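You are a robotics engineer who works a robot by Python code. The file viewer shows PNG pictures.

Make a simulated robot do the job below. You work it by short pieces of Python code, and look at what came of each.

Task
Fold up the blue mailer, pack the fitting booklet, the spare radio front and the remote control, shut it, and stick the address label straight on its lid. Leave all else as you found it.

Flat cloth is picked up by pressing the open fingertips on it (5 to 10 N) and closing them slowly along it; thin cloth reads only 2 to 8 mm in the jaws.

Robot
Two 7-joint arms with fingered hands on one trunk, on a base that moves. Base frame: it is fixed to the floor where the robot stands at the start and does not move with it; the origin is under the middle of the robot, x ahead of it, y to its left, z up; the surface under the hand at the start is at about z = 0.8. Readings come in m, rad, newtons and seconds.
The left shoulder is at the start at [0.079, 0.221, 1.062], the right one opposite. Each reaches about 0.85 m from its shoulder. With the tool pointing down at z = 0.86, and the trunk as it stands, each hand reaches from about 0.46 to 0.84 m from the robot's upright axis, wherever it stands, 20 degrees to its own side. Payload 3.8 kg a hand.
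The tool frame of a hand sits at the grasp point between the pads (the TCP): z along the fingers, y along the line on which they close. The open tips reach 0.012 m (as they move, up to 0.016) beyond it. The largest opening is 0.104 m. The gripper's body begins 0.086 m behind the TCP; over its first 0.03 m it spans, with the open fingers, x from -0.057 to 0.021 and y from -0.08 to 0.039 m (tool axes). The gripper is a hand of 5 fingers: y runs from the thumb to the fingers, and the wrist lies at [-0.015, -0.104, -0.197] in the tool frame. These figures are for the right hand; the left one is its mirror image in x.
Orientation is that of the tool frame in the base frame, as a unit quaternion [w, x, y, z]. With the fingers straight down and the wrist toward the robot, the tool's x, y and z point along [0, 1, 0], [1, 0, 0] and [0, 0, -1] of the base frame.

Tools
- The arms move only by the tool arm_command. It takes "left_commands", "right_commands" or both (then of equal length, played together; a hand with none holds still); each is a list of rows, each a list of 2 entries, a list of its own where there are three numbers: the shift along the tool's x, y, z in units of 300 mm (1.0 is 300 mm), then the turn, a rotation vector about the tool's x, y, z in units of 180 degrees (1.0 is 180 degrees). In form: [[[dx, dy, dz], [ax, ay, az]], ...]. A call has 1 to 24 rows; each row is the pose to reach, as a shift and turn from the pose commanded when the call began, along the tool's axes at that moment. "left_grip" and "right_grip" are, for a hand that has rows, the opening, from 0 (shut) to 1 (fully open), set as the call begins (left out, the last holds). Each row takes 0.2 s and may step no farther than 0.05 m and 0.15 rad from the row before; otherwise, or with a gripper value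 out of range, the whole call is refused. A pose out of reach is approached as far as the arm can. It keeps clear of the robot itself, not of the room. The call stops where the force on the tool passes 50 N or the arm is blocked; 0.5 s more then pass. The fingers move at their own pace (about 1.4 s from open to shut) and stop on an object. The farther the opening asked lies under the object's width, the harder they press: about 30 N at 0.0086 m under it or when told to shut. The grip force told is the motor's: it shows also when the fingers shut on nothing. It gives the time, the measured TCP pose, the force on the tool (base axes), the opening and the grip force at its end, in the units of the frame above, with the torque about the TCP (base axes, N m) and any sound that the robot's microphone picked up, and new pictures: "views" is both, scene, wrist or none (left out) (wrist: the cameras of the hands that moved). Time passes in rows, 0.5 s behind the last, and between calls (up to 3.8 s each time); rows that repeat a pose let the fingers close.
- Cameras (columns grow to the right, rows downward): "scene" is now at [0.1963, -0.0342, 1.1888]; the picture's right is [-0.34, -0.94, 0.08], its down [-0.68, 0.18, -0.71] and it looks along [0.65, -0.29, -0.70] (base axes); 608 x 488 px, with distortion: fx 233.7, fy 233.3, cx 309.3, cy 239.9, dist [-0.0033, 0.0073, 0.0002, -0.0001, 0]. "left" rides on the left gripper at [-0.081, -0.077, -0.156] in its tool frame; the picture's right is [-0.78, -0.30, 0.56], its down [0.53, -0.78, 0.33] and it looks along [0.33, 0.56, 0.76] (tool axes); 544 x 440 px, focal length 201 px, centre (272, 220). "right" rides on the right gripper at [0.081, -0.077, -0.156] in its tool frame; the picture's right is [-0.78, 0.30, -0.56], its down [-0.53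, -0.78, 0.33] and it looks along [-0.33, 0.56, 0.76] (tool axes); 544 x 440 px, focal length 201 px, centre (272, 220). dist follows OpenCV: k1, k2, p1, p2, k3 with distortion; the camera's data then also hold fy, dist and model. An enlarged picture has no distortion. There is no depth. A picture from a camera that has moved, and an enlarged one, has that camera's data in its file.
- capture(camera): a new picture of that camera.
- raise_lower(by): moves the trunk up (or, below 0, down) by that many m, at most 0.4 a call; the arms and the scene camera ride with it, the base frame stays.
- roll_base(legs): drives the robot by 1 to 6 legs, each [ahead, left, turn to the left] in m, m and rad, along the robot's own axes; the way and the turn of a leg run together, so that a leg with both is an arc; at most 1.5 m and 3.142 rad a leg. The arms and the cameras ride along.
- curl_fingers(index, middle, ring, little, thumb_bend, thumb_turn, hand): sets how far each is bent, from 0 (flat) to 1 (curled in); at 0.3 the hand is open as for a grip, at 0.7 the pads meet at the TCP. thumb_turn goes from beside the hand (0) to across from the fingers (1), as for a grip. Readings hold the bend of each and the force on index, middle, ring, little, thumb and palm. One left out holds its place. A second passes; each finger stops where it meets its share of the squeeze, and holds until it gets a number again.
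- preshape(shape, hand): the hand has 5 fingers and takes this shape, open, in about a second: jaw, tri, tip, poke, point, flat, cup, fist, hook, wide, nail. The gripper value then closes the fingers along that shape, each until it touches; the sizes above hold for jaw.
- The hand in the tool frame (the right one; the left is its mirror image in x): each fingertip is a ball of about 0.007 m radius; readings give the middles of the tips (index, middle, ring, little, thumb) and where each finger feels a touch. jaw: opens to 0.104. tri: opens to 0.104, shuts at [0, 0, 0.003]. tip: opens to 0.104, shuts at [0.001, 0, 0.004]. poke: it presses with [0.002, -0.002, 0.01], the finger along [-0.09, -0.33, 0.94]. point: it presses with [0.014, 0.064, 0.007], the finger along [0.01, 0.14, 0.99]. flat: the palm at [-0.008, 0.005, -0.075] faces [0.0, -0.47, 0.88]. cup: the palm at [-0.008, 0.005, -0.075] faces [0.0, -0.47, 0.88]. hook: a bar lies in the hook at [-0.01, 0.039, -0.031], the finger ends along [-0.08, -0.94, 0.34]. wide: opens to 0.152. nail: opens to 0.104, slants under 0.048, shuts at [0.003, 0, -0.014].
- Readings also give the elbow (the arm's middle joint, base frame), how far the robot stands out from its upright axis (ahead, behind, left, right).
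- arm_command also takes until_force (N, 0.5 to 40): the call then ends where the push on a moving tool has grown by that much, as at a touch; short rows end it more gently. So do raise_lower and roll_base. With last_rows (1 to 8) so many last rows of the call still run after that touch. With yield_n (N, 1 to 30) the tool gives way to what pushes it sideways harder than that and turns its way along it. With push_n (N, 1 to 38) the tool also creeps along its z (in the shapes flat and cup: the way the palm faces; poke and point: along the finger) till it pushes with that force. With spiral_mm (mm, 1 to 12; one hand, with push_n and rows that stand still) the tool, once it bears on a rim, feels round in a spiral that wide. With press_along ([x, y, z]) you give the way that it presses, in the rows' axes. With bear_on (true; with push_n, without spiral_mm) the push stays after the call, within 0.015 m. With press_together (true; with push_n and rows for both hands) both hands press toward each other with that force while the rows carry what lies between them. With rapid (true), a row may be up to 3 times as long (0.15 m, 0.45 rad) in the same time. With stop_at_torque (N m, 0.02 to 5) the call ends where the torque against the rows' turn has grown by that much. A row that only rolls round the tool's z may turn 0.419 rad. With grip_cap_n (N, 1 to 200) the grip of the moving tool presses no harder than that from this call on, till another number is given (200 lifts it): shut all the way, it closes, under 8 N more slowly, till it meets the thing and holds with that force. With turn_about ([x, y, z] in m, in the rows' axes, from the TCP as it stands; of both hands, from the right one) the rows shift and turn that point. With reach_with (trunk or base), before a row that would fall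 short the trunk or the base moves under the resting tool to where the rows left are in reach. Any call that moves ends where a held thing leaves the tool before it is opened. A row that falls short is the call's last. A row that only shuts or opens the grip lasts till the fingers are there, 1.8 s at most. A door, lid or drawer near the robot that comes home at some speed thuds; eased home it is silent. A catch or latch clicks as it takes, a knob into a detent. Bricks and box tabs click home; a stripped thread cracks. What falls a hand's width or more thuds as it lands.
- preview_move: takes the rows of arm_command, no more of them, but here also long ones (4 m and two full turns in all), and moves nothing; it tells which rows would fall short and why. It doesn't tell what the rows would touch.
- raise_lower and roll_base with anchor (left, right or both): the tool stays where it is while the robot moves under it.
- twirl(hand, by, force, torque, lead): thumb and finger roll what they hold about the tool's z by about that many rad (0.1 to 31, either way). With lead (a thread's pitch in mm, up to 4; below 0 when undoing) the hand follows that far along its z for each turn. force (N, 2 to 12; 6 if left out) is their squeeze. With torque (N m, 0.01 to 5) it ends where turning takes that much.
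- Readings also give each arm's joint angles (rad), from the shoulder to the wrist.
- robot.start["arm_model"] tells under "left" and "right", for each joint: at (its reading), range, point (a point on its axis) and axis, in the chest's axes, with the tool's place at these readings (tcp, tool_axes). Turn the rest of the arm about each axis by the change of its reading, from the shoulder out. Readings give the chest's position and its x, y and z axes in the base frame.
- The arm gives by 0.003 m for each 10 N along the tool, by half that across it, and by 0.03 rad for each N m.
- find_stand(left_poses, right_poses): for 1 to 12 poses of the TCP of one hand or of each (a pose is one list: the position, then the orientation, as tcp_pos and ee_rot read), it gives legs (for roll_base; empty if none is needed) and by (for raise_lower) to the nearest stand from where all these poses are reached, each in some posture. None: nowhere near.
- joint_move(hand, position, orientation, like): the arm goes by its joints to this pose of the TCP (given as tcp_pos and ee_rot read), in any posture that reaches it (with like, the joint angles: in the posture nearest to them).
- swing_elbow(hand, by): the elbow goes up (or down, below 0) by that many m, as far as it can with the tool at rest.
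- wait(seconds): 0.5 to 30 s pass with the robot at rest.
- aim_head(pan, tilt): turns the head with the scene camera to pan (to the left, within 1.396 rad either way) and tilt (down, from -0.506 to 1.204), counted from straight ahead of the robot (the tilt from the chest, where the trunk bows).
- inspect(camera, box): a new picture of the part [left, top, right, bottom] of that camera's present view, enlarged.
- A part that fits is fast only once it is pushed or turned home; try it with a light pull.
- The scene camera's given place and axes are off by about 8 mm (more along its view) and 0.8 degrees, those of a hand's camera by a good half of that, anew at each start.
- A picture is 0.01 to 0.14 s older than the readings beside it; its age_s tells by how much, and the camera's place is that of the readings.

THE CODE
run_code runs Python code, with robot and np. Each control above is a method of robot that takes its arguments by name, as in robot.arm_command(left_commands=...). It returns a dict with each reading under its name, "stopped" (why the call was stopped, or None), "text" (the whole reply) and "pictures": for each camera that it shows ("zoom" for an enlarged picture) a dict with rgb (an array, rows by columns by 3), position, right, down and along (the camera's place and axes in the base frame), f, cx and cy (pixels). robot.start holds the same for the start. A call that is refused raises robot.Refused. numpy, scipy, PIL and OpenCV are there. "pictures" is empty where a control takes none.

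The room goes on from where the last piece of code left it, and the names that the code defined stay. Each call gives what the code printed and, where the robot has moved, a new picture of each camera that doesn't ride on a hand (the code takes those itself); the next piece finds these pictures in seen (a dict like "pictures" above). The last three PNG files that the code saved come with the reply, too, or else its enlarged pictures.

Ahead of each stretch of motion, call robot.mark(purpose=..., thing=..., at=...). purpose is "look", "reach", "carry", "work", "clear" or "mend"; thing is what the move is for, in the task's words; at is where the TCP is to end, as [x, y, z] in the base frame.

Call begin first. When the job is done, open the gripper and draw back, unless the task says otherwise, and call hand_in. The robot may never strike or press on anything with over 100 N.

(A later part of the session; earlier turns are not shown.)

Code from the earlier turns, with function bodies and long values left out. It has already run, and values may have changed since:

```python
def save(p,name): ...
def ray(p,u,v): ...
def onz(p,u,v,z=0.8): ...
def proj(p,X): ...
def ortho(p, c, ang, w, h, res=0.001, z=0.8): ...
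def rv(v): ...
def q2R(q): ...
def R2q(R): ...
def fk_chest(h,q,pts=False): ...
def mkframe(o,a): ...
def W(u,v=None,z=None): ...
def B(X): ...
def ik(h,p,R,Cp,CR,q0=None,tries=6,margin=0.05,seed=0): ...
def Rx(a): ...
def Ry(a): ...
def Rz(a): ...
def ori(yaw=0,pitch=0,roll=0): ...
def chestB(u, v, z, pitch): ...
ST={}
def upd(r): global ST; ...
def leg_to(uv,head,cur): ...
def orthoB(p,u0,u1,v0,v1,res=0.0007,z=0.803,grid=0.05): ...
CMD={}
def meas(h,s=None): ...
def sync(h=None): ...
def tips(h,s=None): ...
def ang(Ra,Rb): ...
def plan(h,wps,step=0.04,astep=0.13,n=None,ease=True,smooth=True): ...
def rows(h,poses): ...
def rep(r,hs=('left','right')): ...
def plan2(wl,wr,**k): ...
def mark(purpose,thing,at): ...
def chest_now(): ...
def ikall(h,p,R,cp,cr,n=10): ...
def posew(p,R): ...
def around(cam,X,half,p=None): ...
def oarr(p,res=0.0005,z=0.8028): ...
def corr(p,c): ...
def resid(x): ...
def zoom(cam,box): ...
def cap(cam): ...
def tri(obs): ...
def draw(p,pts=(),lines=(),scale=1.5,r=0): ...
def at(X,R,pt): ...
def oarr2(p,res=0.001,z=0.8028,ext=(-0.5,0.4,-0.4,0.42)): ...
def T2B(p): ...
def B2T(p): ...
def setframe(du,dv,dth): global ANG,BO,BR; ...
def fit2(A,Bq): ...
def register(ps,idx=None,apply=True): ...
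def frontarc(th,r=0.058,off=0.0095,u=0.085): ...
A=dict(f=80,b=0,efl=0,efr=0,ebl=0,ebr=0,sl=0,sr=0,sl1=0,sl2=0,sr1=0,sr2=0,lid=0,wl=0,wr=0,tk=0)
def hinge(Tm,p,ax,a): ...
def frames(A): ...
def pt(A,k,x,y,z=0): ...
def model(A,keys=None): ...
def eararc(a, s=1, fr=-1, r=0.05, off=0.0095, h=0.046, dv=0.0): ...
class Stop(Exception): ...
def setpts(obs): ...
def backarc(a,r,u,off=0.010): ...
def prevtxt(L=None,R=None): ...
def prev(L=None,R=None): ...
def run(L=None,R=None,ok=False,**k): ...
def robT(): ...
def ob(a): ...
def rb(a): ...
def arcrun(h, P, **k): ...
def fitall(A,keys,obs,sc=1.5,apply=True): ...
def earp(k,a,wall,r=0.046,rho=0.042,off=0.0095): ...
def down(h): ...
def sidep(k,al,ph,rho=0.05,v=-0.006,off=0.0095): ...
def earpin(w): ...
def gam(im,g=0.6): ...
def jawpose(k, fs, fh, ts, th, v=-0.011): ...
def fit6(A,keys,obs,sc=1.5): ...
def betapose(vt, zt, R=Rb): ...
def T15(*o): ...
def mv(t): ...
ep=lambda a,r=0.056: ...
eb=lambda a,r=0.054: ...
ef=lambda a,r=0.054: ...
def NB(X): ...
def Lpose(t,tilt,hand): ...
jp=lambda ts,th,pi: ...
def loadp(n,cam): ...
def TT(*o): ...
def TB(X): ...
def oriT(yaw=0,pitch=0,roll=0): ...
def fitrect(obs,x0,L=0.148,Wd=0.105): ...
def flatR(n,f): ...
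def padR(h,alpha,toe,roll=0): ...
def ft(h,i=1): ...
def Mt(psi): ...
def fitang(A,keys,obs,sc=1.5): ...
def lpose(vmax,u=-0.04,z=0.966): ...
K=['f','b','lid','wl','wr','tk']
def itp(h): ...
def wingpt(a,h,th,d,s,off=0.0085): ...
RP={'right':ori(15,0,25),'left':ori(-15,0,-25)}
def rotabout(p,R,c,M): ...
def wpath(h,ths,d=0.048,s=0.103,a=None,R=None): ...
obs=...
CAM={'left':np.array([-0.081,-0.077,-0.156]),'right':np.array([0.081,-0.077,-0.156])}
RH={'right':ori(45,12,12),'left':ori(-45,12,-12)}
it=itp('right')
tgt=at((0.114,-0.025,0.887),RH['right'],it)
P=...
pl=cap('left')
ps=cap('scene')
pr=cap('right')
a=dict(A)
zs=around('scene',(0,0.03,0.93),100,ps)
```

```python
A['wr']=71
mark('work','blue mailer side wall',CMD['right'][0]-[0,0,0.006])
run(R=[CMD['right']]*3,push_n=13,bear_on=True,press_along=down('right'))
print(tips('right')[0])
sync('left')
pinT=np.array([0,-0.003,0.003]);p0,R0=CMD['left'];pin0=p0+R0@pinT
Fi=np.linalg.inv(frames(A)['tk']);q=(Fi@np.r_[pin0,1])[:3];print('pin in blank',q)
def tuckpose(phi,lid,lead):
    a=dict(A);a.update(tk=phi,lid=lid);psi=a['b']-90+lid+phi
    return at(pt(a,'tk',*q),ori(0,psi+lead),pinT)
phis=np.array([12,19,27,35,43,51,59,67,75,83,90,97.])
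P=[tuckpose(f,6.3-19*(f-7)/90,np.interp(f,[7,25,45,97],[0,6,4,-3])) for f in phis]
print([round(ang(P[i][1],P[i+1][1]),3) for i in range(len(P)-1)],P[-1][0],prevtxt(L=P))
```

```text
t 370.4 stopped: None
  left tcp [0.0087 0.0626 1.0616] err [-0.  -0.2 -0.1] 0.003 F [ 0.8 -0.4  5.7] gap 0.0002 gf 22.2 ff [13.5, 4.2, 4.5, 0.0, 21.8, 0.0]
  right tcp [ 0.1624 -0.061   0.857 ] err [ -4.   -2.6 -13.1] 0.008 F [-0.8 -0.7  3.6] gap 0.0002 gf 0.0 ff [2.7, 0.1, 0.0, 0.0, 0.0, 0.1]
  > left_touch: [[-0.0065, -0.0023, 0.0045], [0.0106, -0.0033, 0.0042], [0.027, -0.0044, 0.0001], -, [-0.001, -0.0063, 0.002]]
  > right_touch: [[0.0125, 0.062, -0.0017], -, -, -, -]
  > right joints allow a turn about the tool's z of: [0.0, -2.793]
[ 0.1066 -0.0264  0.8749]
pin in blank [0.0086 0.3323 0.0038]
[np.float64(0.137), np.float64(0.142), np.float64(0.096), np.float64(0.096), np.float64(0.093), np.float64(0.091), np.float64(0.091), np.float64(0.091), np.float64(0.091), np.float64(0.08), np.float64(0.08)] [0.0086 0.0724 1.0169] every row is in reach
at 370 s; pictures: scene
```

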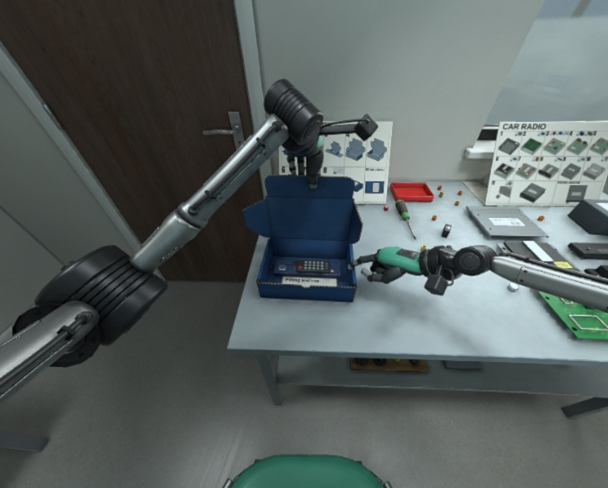

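```python
print(ST['right_fingertips'],ST['right_bend'],ST['right_joint angles'],ST['text'][-600:])
zz=around('scene',tips('right')[0],35);gam(draw(zz,pts=[tips('right')[0]],lines=model(A,['sr1'])),0.75).save('a.png')
zz=around('left',tips('right')[0],45);gam(draw(zz,pts=[tips('right')[0]],lines=model(A,['sr1'])),0.75).save('b.png')
zz=around('right',tips('right')[0],50);gam(draw(zz,pts=[tips('right')[0]],lines=model(A,['sr1'])),0.75).save('c.png')
print(robot.start['arm_model']['right'])
```

```text
[[0.0157, 0.0663, -0.0006], [-0.0109, -0.0066, -0.0577], [-0.0247, -0.01, -0.0626], [-0.0367, -0.0103, -0.0671], [0.0169, 0.0311, -0.0272]] [0.26, 1.0, 1.0, 1.0, 0.98, 0.87] [1.141, 1.152, -1.452, 1.838, 1.691, -0.445, -0.278] 7, -0.01, -0.0626], [-0.0367, -0.0103, -0.0671], [0.0169, 0.0311, -0.0272]]
right_touch: [[0.0125, 0.062, -0.0017], -, -, -, -]
right_joint angles: [1.141, 1.152, -1.452, 1.838, 1.691, -0.445, -0.278]
right_elbow: [0.2162, 0.0717, 1.1229]
right joints allow a turn about the tool's z of: [0.0, -2.793]
trunk travel left (down, up): [-0.266, 0.19]
robot x, y, heading: [0.2147, 0.5732, -0.328]
stands out: [0.655, 0.327, 0.33, 0.544]
chest position: [0.2111, 0.5761, 1.1969]
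chest axes: [[0.9436, -0.3174, -0.0944], [0.3188, 0.9478, -0.0002], [0.0895, -0.0299, 0.9955]]
head pan, tilt: [-0.002, 0.649]
{'at': [1.22156, 2.34782, -0.625, 2.29022, 2.08096, -1.00548, 0.19234], 'range': [[-1.15192, 2.96706], [-0.40143, 2.56563], [-2.56563, 2.56563], [0.03491, 2.51327], [-2.86234, 2.86234], [-2.00713, 2.00713], [-3.00197, 3.00197]], 'point': [[0.0397, -0.152, 0.0002], [0.0397, -0.221, 0.0002], [-0.018, -0.2835, 0.0212], [-0.1329, -0.4413, 0.0886], [-0.0361, -0.4483, 0.1383], [0.173, -0.4123, 0.207], [0.2158, -0.4123, 0.1724]], 'axis': [[0.0, -1.0, 0.0001], [-0.3419, -0.0001, -0.9397], [-0.6589, -0.713, 0.2398], [-0.3433, 0.5687, 0.7475], [0.9376, 0.1613, 0.308], [0.12, -0.9816, 0.1486], [0.7778, 0.0, -0.6285]], 'slides': [False, False, False, False, False, False, False], 'tcp': [0.3222, -0.3973, 0.041], 'tool_axes': [[0.0001, 1.0, 0.0], [0.97, -0.0001, 0.2429], [0.2429, 0.0, -0.97]]}
at 370 s; pictures: a.png, b.png, c.png
```

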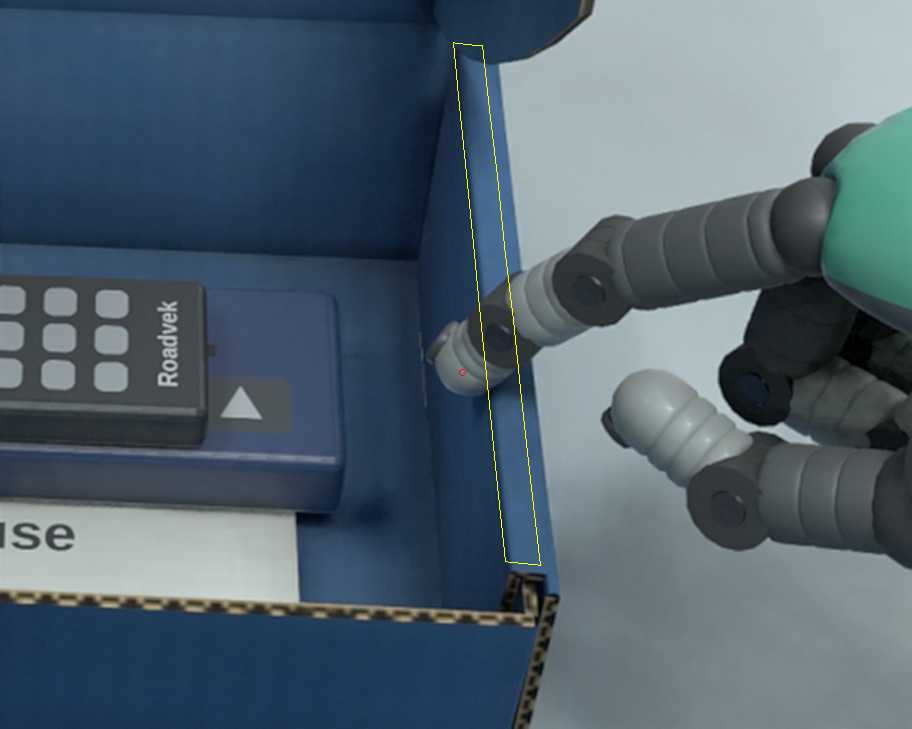

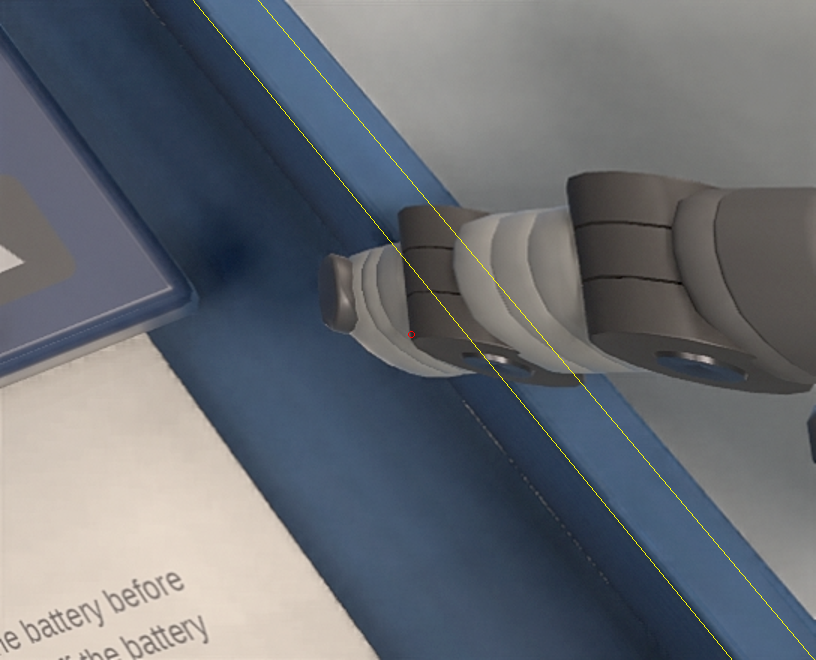

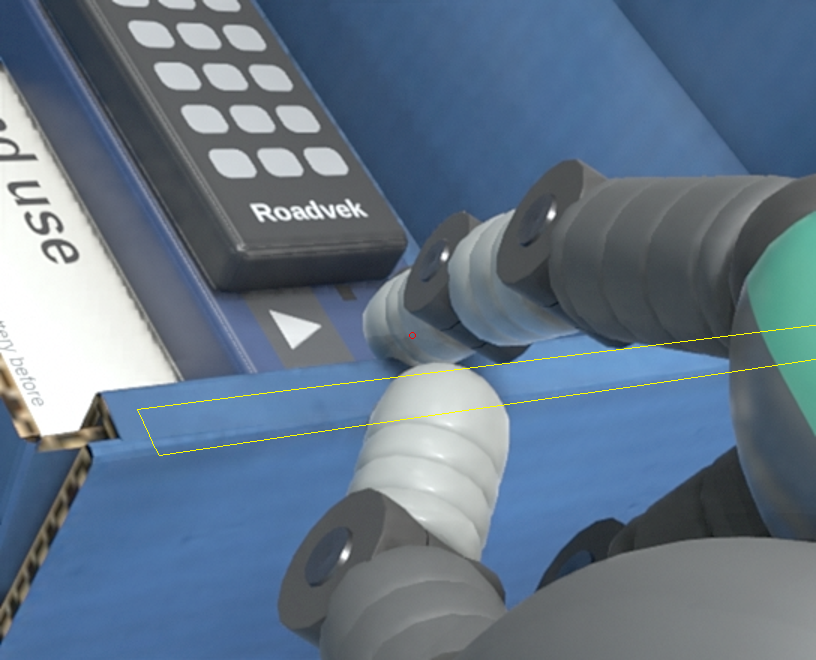

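```python
sync('right');it=itp('right');R2=ori(38,8,10)
mark('mend','blue mailer side wall',at((0.1175,-0.025,0.882),R2,it)[0])
P=[at((0.108,-0.026,0.884),ori(43,11,12),it),at((0.1165,-0.025,0.889),ori(40,9,11),it),at((0.1175,-0.025,0.883),R2,it)]
arcrun('right',P,quiet=True);print(tips('right')[0])
run(R=[CMD['right']]*3,push_n=12,bear_on=True,press_along=down('right'))
print(tips('right')[0])
zz=around('scene',tips('right')[0],35);gam(draw(zz,pts=[tips('right')[0]],lines=model(A,['sr1'])),0.75).save('a.png')
```

```text
[ 0.1189 -0.023   0.8811]
t 372.4 stopped: None
  left tcp [0.0098 0.0619 1.0612] err [ 1.1 -0.6 -0.4] 0.002 F [ 0.8 -1.4  5.1] gap 0.0002 gf 22.3 ff [12.4, 3.1, 5.5, 0.0, 20.8, 0.0]
  right tcp [ 0.1664 -0.0639  0.8656] err [ 0.2  1.5 -5.3] 0.01 F [ 1.7 -1.7  7.8] gap 0.0002 gf 0.2 ff [8.2, 0.0, 0.1, 0.0, 0.1, 0.0]
  > left_touch: [[-0.0057, -0.0021, 0.0036], [0.0112, -0.003, 0.0019], [0.0272, -0.0041, 0.0001], -, [0.0001, -0.0052, 0.0019]]
  > right_touch: [[0.0136, 0.0661, 0.0032], -, -, -, -]
  > right joints allow a turn about the tool's z of: [2.793, 0.0]
[ 0.1161 -0.0226  0.8789]
at 372 s; pictures: scene, a.png
```

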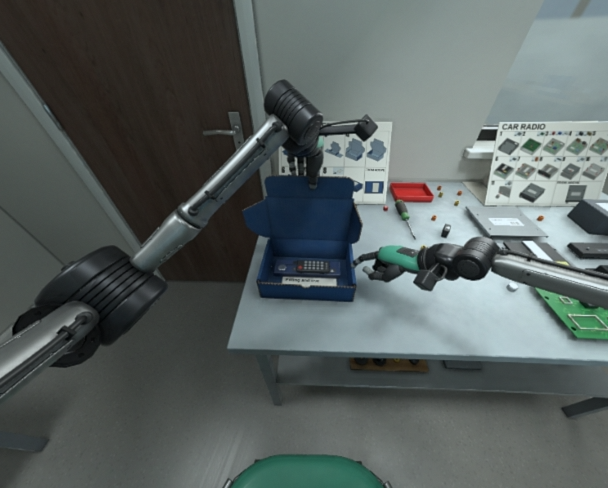

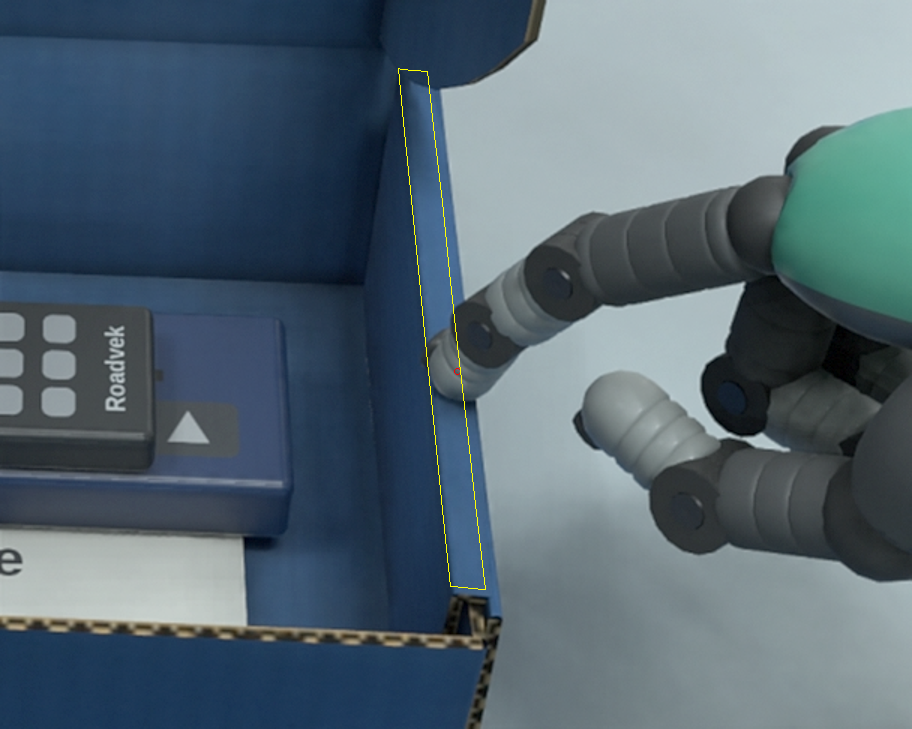

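```python
phis=np.array([12,19,27,35,43,51,59,67,75,83,89,94.])
PT=[tuckpose(f,6.3-19*(f-7)/87,np.interp(f,[7,25,45,94],[0,6,4,-3])) for f in phis]
mark('work','blue mailer tuck flap',PT[-1][0])
run(L=PT[:6])
a=dict(A);a.update(tk=51,lid=6.3-19*44/87)
pr=cap('right');gam(draw(pr,lines=model(a,K)),0.75).save('a.png')
```

```text
t 374.1 stopped: None
  left tcp [0.0096 0.0599 1.0498] err [ 1.  -2.2  2. ] 0.013 F [-0.  -2.4 10.3] gap 0.0002 gf 22.0 ff [14.0, 3.8, 6.4, 2.7, 21.5, 0.0]
  right tcp [ 0.167  -0.0618  0.864 ] err [ 0.6  2.1 -1.6] 0.017 F [ 2.5 -1.9 12.4] gap 0.0002 gf 0.1 ff [13.0, 0.0, 0.1, 0.1, 0.1, 0.0]
  > left_touch: [[-0.0035, -0.0024, 0.0026], [0.0106, -0.0025, 0.0042], [0.0282, -0.0025, 0.0005], [0.0428, -0.0022, -0.0123], [-0.0006, -0.0045, 0.0017]]
  > right_touch: [[0.0133, 0.0674, 0.0044], -, -, -, -]
  > left joints allow a turn about the tool's z of: [4.363, -1.571]
at 374 s; pictures: scene, a.png
```

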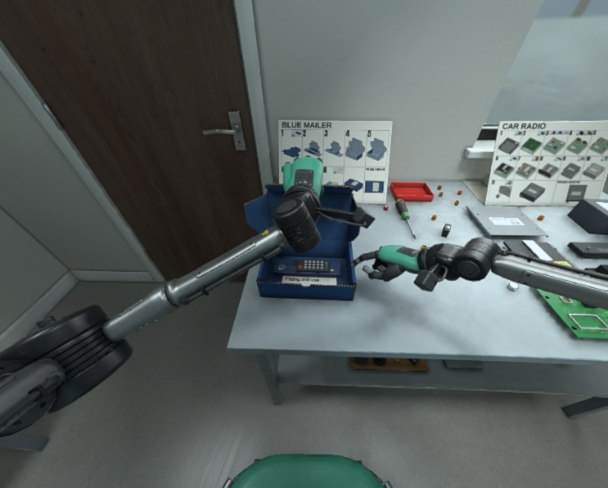

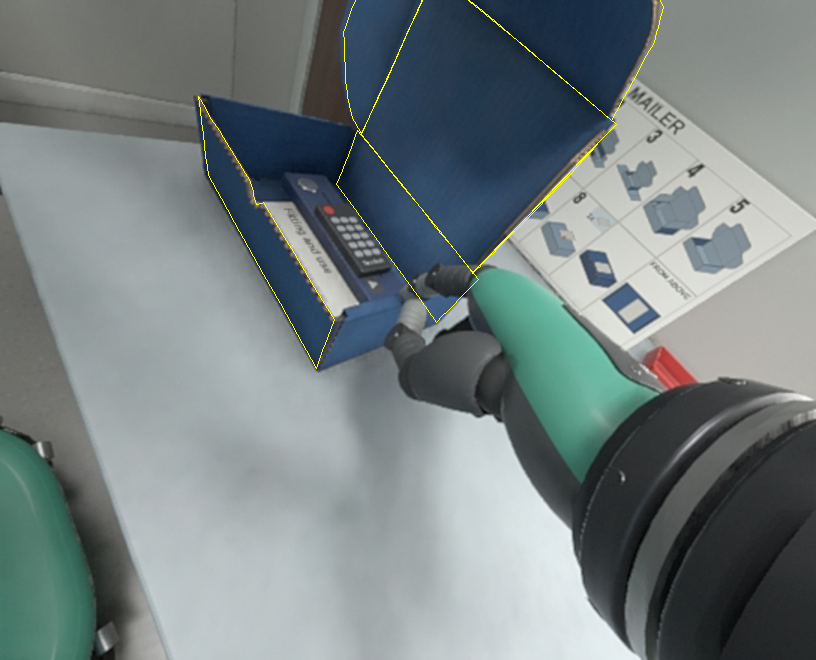

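```python
run(L=PT[6:])
a=dict(A);a.update(tk=94,lid=6.3-19)
pr=cap('right');gam(draw(pr,lines=model(a,K)),0.75).save('a.png')
pl=cap('left');gam(draw(pl,lines=model(a,K)),0.75).save('b.png')
print(ST['left_torque'],tips('left'))
```

```text
t 375.8 stopped: None
  left tcp [0.0088 0.0713 1.0192] err [ 0.3 -1.5 -0.1] 0.009 F [2.2 0.3 6.4] gap 0.0002 gf 22.2 ff [17.4, 4.9, 5.6, 0.3, 21.4, 0.1]
  right tcp [ 0.1663 -0.062   0.8658] err [-0.2  1.9  0.2] 0.019 F [ 1.4  0.6 12.9] gap 0.0002 gf 0.1 ff [13.2, 0.0, 0.0, 0.0, 0.0, 0.0]
  > left_touch: [[-0.0026, -0.0024, 0.0045], [0.0106, -0.0014, 0.0043], [0.0279, -0.0027, 0.001], [0.0422, -0.005, -0.0123], [0.0011, -0.005, 0.0016]]
  > right_touch: [[0.0114, 0.0655, 0.005], -, -, -, -]
  > left joints allow a turn about the tool's z of: [2.269, -1.745]
[0.09, -0.14, -0.04] [[ 0.011   0.0745  1.0205]
 [-0.0024  0.0757  1.0208]
 [-0.0197  0.0716  1.0212]
 [-0.0328  0.0596  1.0239]
 [ 0.0079  0.0709  1.008 ]]
at 376 s; pictures: scene, a.png, b.png
```

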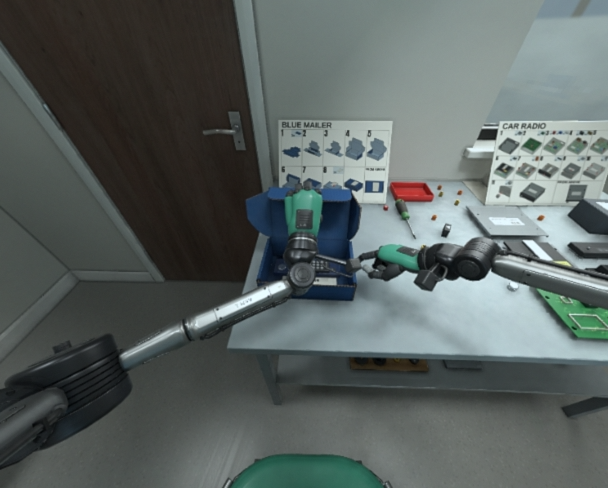

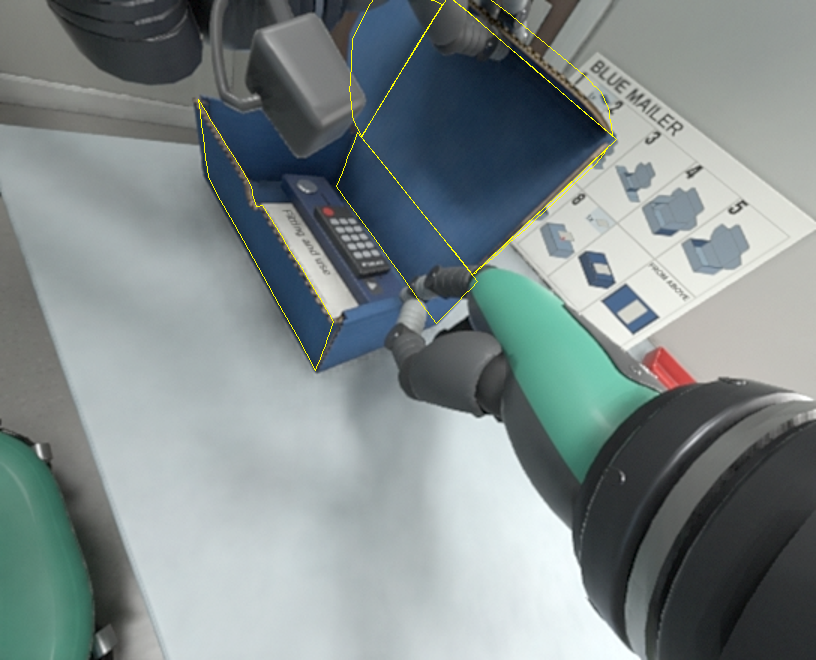

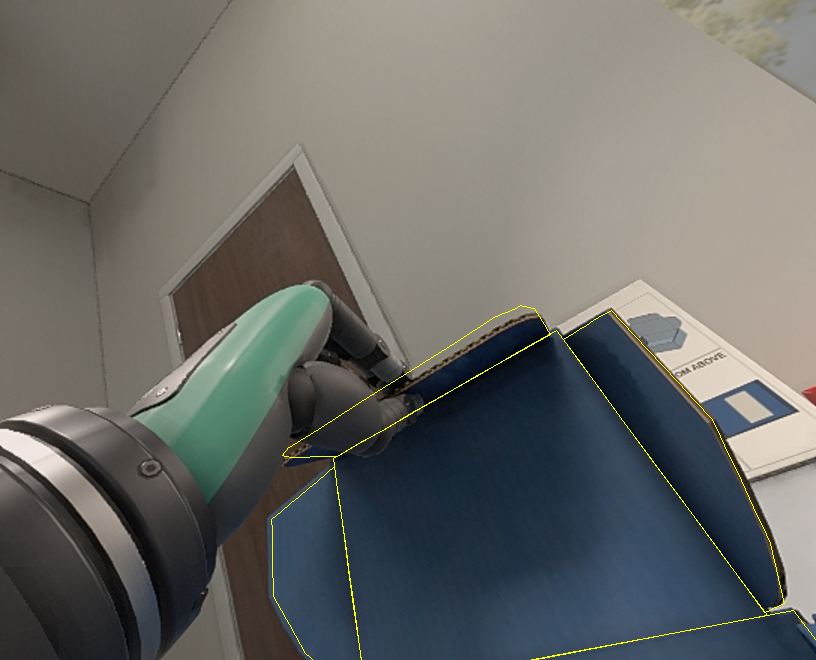

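```python
il=itp('left');a=dict(A);a.update(lid=0,tk=56)
above=at(wingpt(a,'left',20,0.048,0.103)+[-0.02,0.02,0.065],RP['left'],il)
mark('clear','blue mailer tuck flap',above[0])
p1=tuckpose(62,-2,0);p2=(p1[0]-0.045*p1[1][:,2],ori(0,52))
P=plan('left',[tuckpose(78,-8,0),p1,p2,((-0.09,-0.02,1.09),ori(-6,28,-10)),above])
arcrun('left',P,lg=0.3)
upd(robot.preshape(shape='point',hand='left'))
pl=cap('left');ps=cap('scene');pr=cap('right')
zs=around('scene',(0,0.03,0.93),100,ps);gam(draw(zs,lines=model(a,K)),0.8).save('b.png');gam(draw(pl,lines=model(a,K)),0.75).save('a.png');gam(draw(pr,lines=model(a,K)),0.75).save('c.png')
```

```text
t 379.7 stopped: None
  left tcp [-0.2029  0.0388  1.0282] err [-0.3 -0.  -5.6] 0.008 F [-0.2 -0.7 -0.5] gap 0.0317 gf 0.0 ff [0.1, 0.0, 0.0, 0.0, 0.0, 0.0]
  right tcp [ 0.1661 -0.062   0.8661] err [-0.3  1.9  0.5] 0.017 F [ 0.9 -0.4 11.6] gap 0.0958 gf 0.1 ff [12.0, 0.0, 0.0, 0.0, 0.0, 0.1]
  > right_touch: [[0.0112, 0.0666, 0.0051], -, -, -, -]
  > left joints allow a turn about the tool's z of: [1.222, -2.094]
at 381 s; pictures: scene, b.png, a.png, c.png
```

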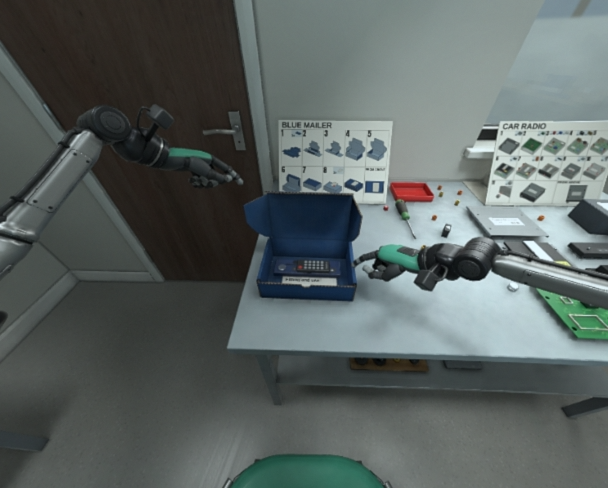

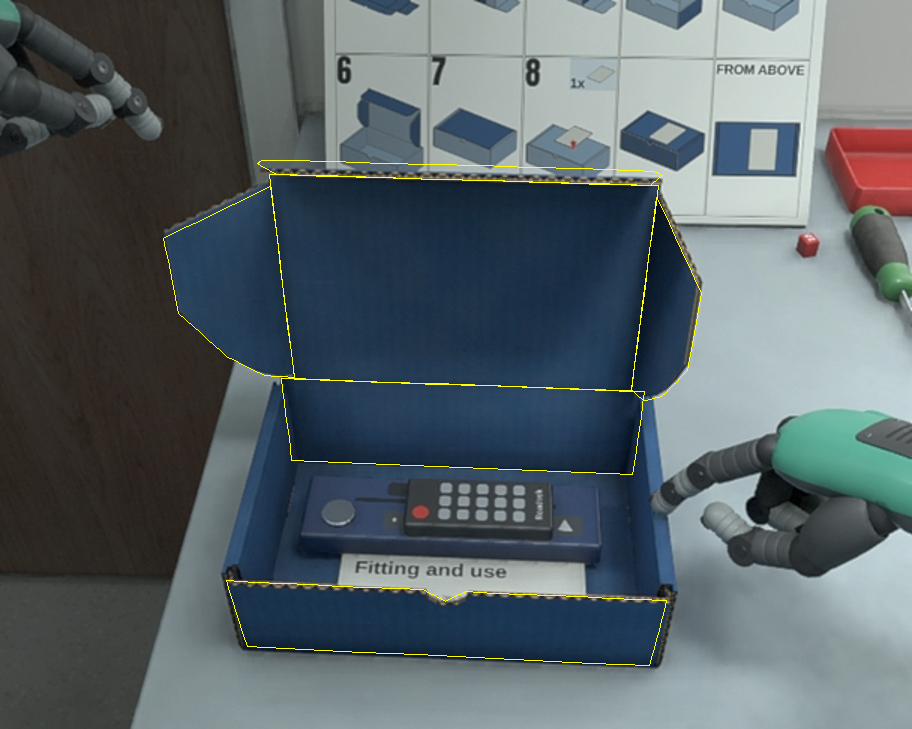

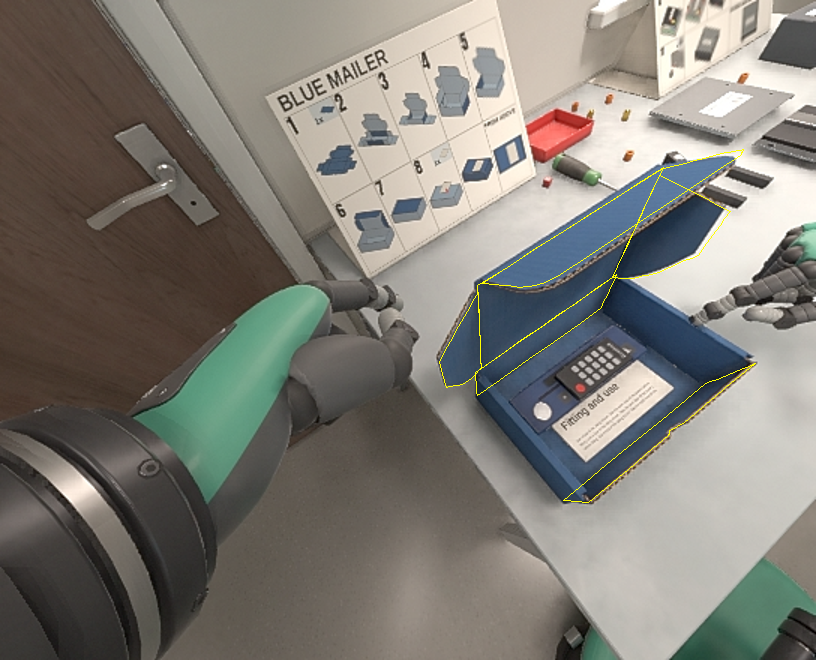

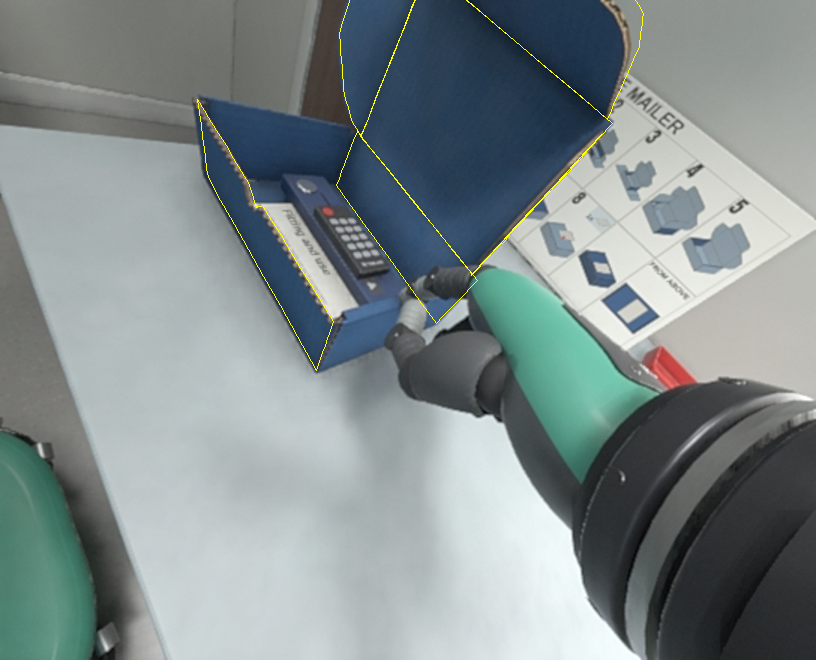

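```python
A.update(lid=0,tk=62);sync('left')
w0=wingpt(A,'left',20,0.047,0.103)
mark('reach','blue mailer lid wing',at(w0,RP['left'],il)[0])
P=plan('left',[at(w0+[-0.008,0.014,0.015],RP['left'],il),at(w0+[-0.002,0.004,0],RP['left'],il)],step=0.03)
run(L=P,quiet=True)
mark('work','blue mailer lid wing',wpath('left',[98],d=0.046)[0][0])
run(L=wpath('left',[28,38,49,60],d=0.046))
pl=cap('left');ps=cap('scene');pr=cap('right');a=dict(A);a['wl']=60
zs=around('scene',(0,0.03,0.93),100,ps);gam(draw(zs,lines=model(a,K)),0.8).save('b.png');gam(draw(pl,lines=model(a,K)),0.75).save('a.png');gam(draw(pr,lines=model(a,K)),0.75).save('c.png')
```

```text
t 383.8 stopped: None
  left tcp [-0.1649 -0.0069  0.9711] err [0.  1.4 0.7] 0.005 F [-3.2  1.4  1.1] gap 0.0957 gf 0.1 ff [2.3, 0.0, 0.1, 0.0, 0.1, 0.0]
  right tcp [ 0.1661 -0.062   0.8661] err [-0.3  1.9  0.5] 0.015 F [ 0.5 -0.1 12.1] gap 0.0 gf 0.1 ff [12.0, 0.0, 0.0, 0.0, 0.0, 0.0]
  > left_touch: [[-0.0162, 0.0599, 0.0023], -, -, -, -]
  > right_touch: [[0.0121, 0.0647, 0.0052], -, -, -, -]
  > left joints allow a turn about the tool's z of: [1.745, -2.618]
at 384 s; pictures: scene, b.png, a.png, c.png
```

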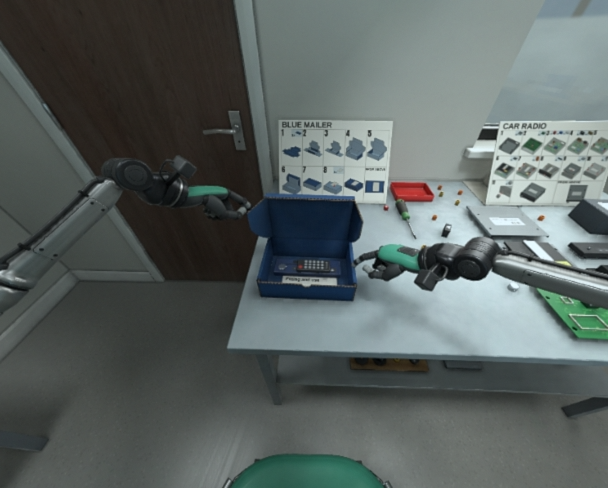

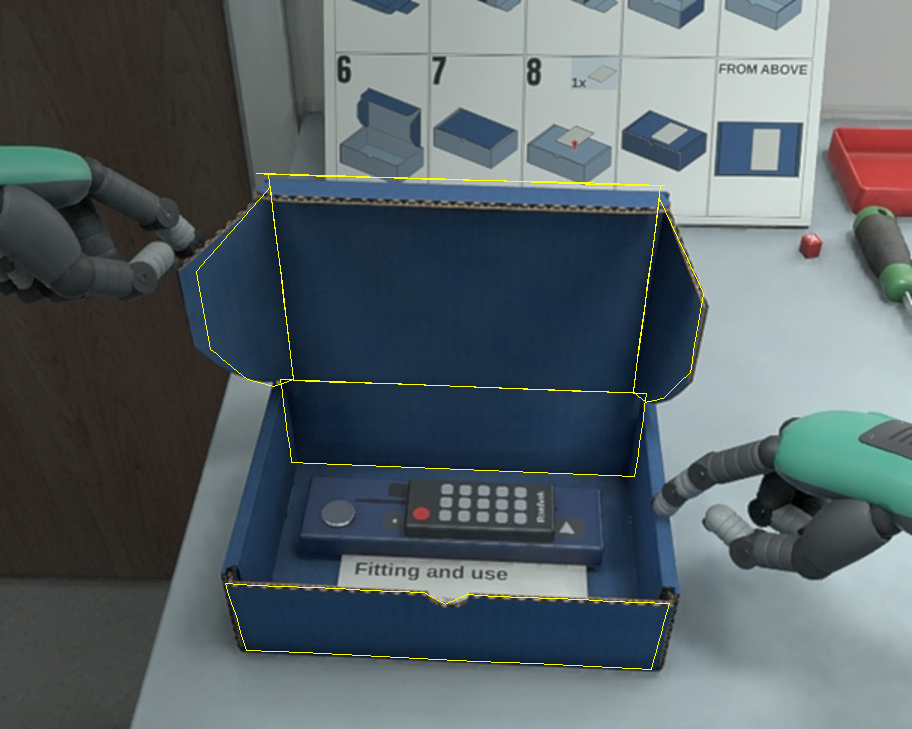

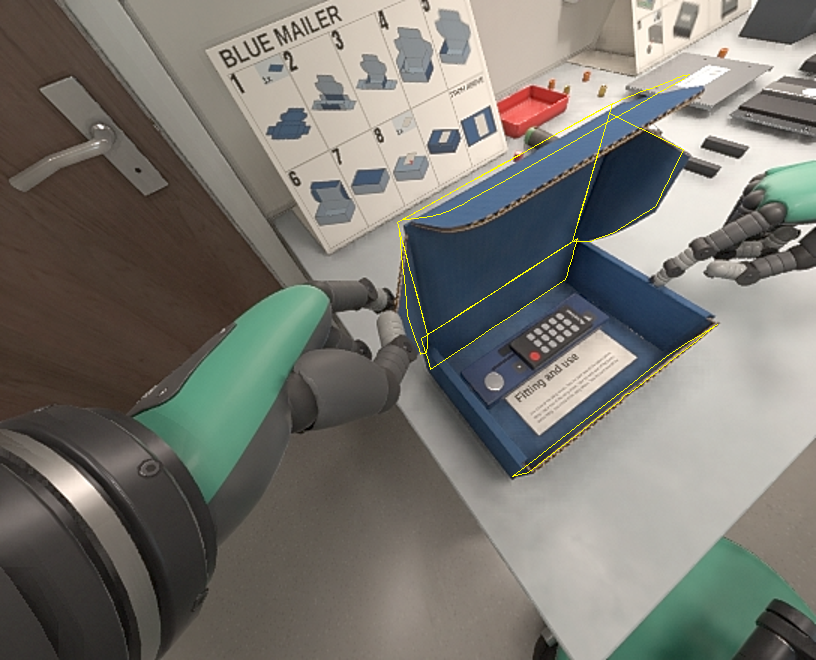

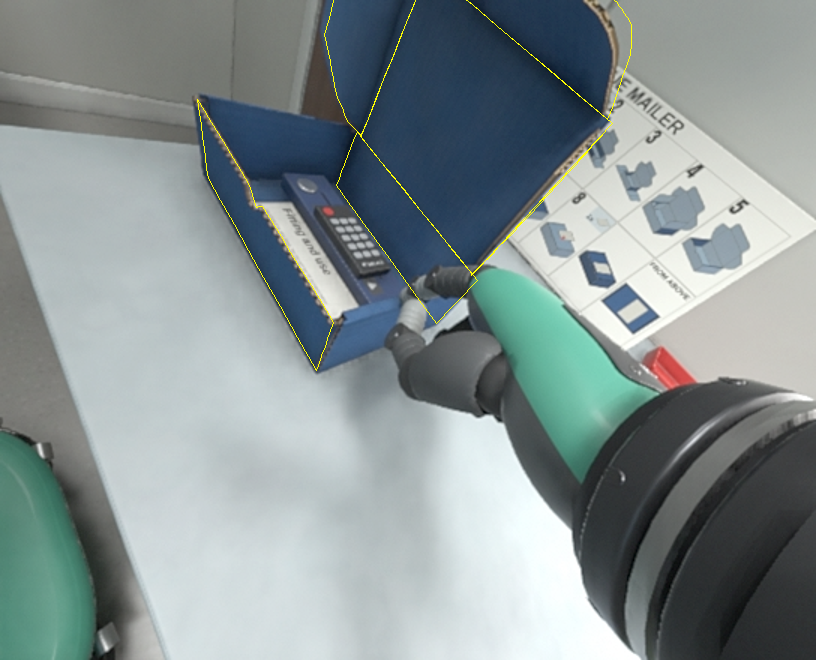

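```python
a=dict(A);a['lid']=2
run(L=wpath('left',[71,82,92,98],d=0.044,a=a))
pl=cap('left');ps=cap('scene');pr=cap('right');a['wl']=95
zs=around('scene',(0,0.03,0.93),100,ps);gam(draw(zs),0.8).save('b.png');gam(draw(pl),0.75).save('a.png');gam(draw(pr,lines=model(a,K)),0.75).save('c.png')
print(tips('left'),ST['left_fingertips'])
```

```text
t 385.1 stopped: None
  left tcp [-0.1388 -0.0188  0.9688] err [-1.9  2.4 -0.8] 0.007 F [-4.1 -0.7 -0.2] gap 0.0957 gf 0.0 ff [2.9, 0.1, 0.0, 0.0, 0.0, 0.0]
  right tcp [ 0.1662 -0.0619  0.8662] err [-0.2  2.   0.6] 0.015 F [ 1.2  0.5 12.5] gap 0.0961 gf 0.0 ff [12.3, 0.1, 0.0, 0.0, 0.0, 0.0]
  > left_touch: [[-0.0182, 0.0678, 0.0061], -, -, -, -]
  > right_touch: [[0.0116, 0.0647, 0.0046], -, -, -, -]
  > left joints allow a turn about the tool's z of: [1.92, -2.793]
[[-0.1105  0.039   0.9751]
 [-0.1727 -0.0168  1.0161]
 [-0.1886 -0.0154  1.0146]
 [-0.2018 -0.0131  1.0133]
 [-0.1264  0.0091  1.0005]] [[-0.014, 0.0631, -0.0001], [0.01, -0.0065, -0.057], [0.0249, -0.0092, -0.0623], [0.0375, -0.0104, -0.0668], [-0.0178, 0.0302, -0.0265]]
at 385 s; pictures: scene, b.png, a.png, c.png
```

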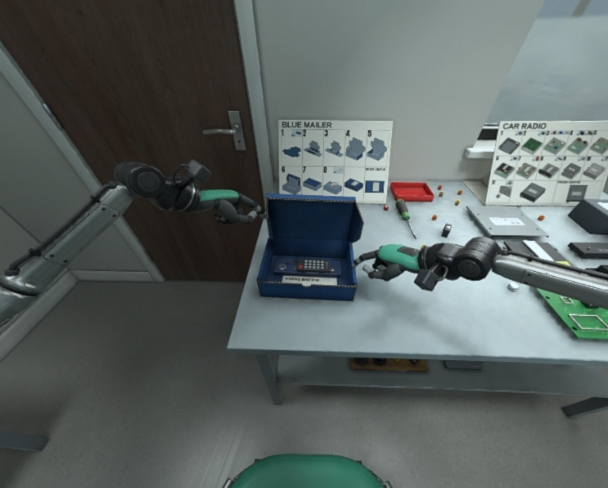

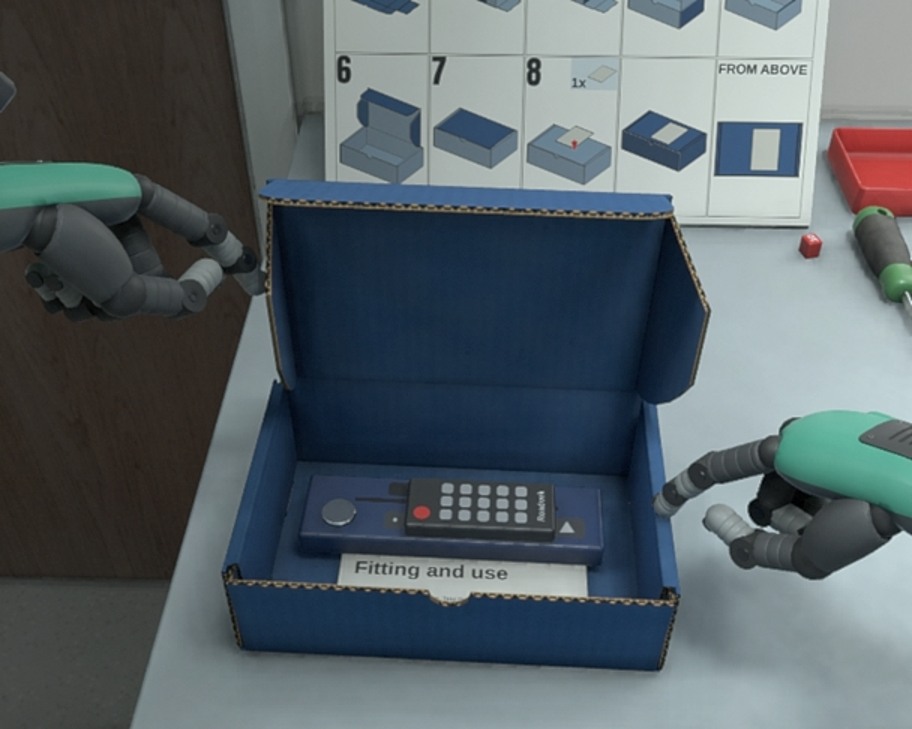

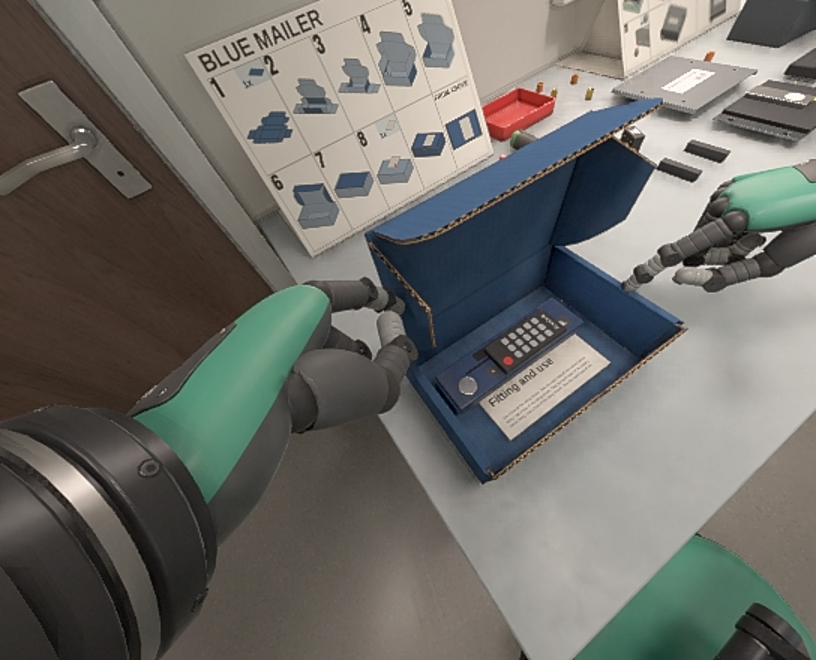

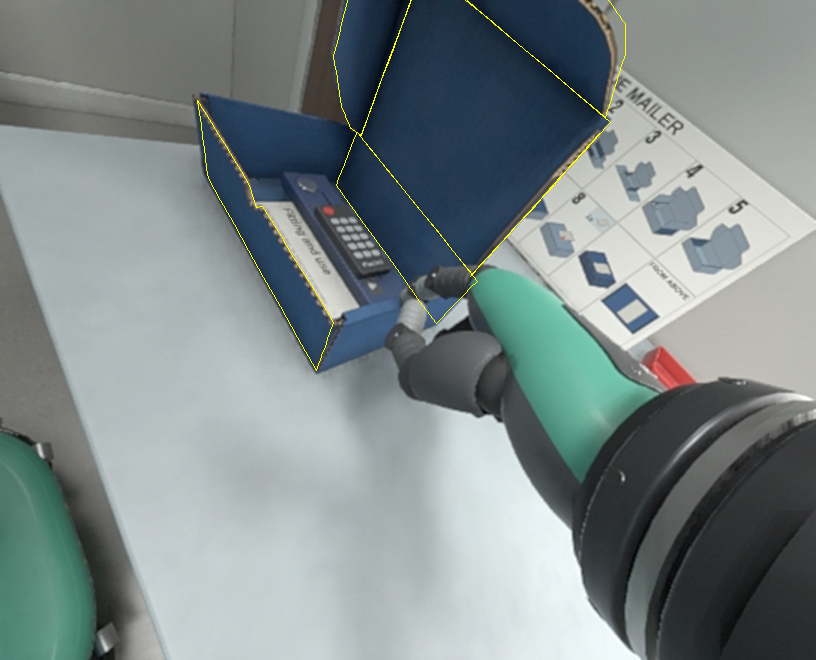

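```python
obs=[(zs,231,580,'f',-115,-144.5),(zs,669,602,'f',115,-144.5),(zs,244,648,'base',-116,-75),(zs,657,669,'base',116,-75),(zs,268,181,'lid',-106.5,288.5),(zs,670,196,'lid',106.5,288.5),
(zs,268,291,'wl',-168.5,259),(zs,279,366,'wl',-168.5,208),(zs,708,309,'wr',168.5,259),(zs,694,384,'wr',168.5,208),(zs,300,204,'tk',-84,353),(zs,638,215,'tk',84,353),
(pl,429,312,'wl',-168.5,259),(pl,433,346,'wl',-168.5,208),(pl,367,235,'lid',-106.5,288.5),(pl,655,168,'wr',168.5,259),(pl,626,219,'wr',168.5,208),(pl,684,326,'f',115,-144.5),(pl,494,476,'f',-115,-144.5),(pl,554,245,'lid',106.5,145)]
A.update(wl=92,lid=3)
fitall(A,['lid','wl','wr','tk'],obs)
for h in ('left',):
    Fi=np.linalg.inv(frames(A)['wl']);print('left tip in wing',(Fi@np.r_[tips('left')[0],1])[:3])
print(tips('right')[0])
gam(draw(pl,lines=model(A,K)),0.75).save('a.png')
```

```text
[ 2.9 -0.2 -0.3] {'lid': 4.8, 'wl': 96.4, 'wr': 72.2, 'tk': 64.3} res mm [-0.3  1.7  2.5  1.6  2.8  1.7  0.5  1.8  1.3  2.4 -0.5  1.3  0.   5.   0.5  4.1  0.1  2.5 -0.4  1.5 -6.5 -0.2  0.4  0.2 -2.7 -1.4 -0.8 -0.5 -2.3
 -0.3 -1.  -2.3 -0.4 -1.4  0.   1.2 -2.8 -1.8 -7.5 -1. ]
box in table frame [-0.1131  0.0164] -1.9779286758638508
left tip in wing [-0.143   0.2487 -0.0112]
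[ 0.1162 -0.0209  0.8783]
at 385 s; pictures: a.png
```

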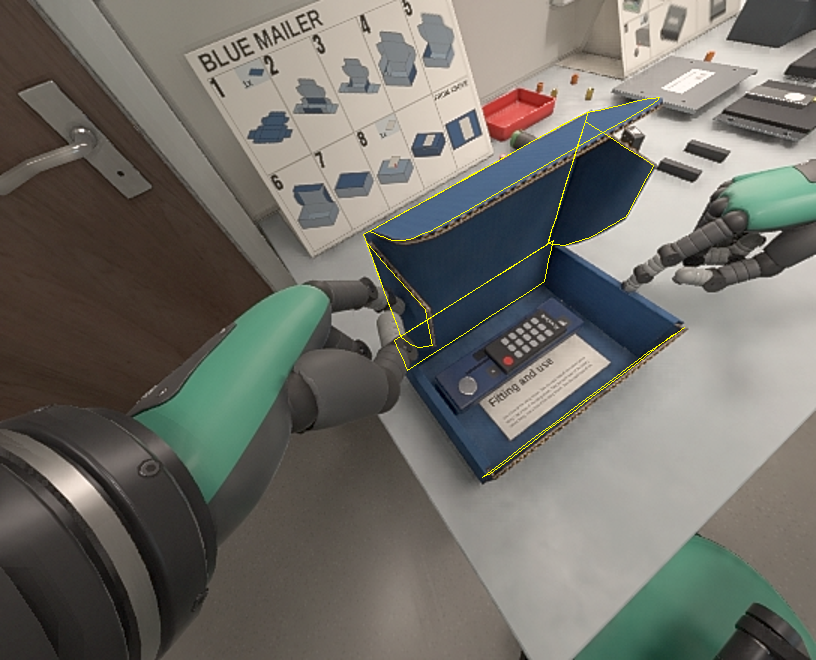

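```python
it=itp('right');a=dict(A);a['lid']=3
wR=wingpt(a,'right',72,0.021,0.108)
mark('reach','blue mailer lid wing',at(wR,RP['right'],it)[0])
L=[at(wingpt(a,'left',t,0.039,0.1035,0.009),RP['left'],il) for t in (84,72,68)]
Rr=[CMD['right']]*2+plan('right',[at((0.122,-0.021,0.90),ori(36,7,12),it),at((0.148,0.01,0.955),ori(24,3,20),it),at(wR+[0.007,0.0,0.003],RP['right'],it)],step=0.033)
try: run(L=L,R=Rr,rg=None)
except Stop as e: print('STOP',e)
sync('right')
pl=cap('left');ps=cap('scene');pr=cap('right');a['wl']=68
zs=around('scene',(0,0.03,0.93),100,ps);gam(draw(zs,lines=model(a,K)),0.8).save('b.png');gam(draw(pl,lines=model(a,K)),0.75).save('a.png');gam(draw(pr,lines=model(a,K)),0.75).save('c.png')
print(tips('right')[0],wR,tips('left')[0])
```

```text
t 388.1 stopped: None
  left tcp [-0.1588 -0.0084  0.9682] err [-1.2  2.6 -1.1] 0.005 F [-0.5  0.7 -1.2] gap 0.0957 gf 0.1 ff [0.6, 0.1, 0.0, 0.1, 0.1, 0.1]
  right tcp [0.1556 0.0044 0.9692] err [-0.6 -0.2 -7.4] 0.021 F [ 0.3  0.  -1.2] gap 0.0 gf 0.1 ff [0.0, 0.0, 0.1, 0.0, 0.0, 0.0]
  > left_touch: [[-0.0199, 0.0633, 0.002], -, -, -, -]
  > left joints allow a turn about the tool's z of: [1.745, -2.618]
  > right joints allow a turn about the tool's z of: [2.618, -2.094]
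[0.1281 0.0613 0.9732] [0.1211 0.0621 0.9804] [-0.1302  0.049   0.9746]
at 388 s; pictures: scene, b.png, a.png, c.png
```

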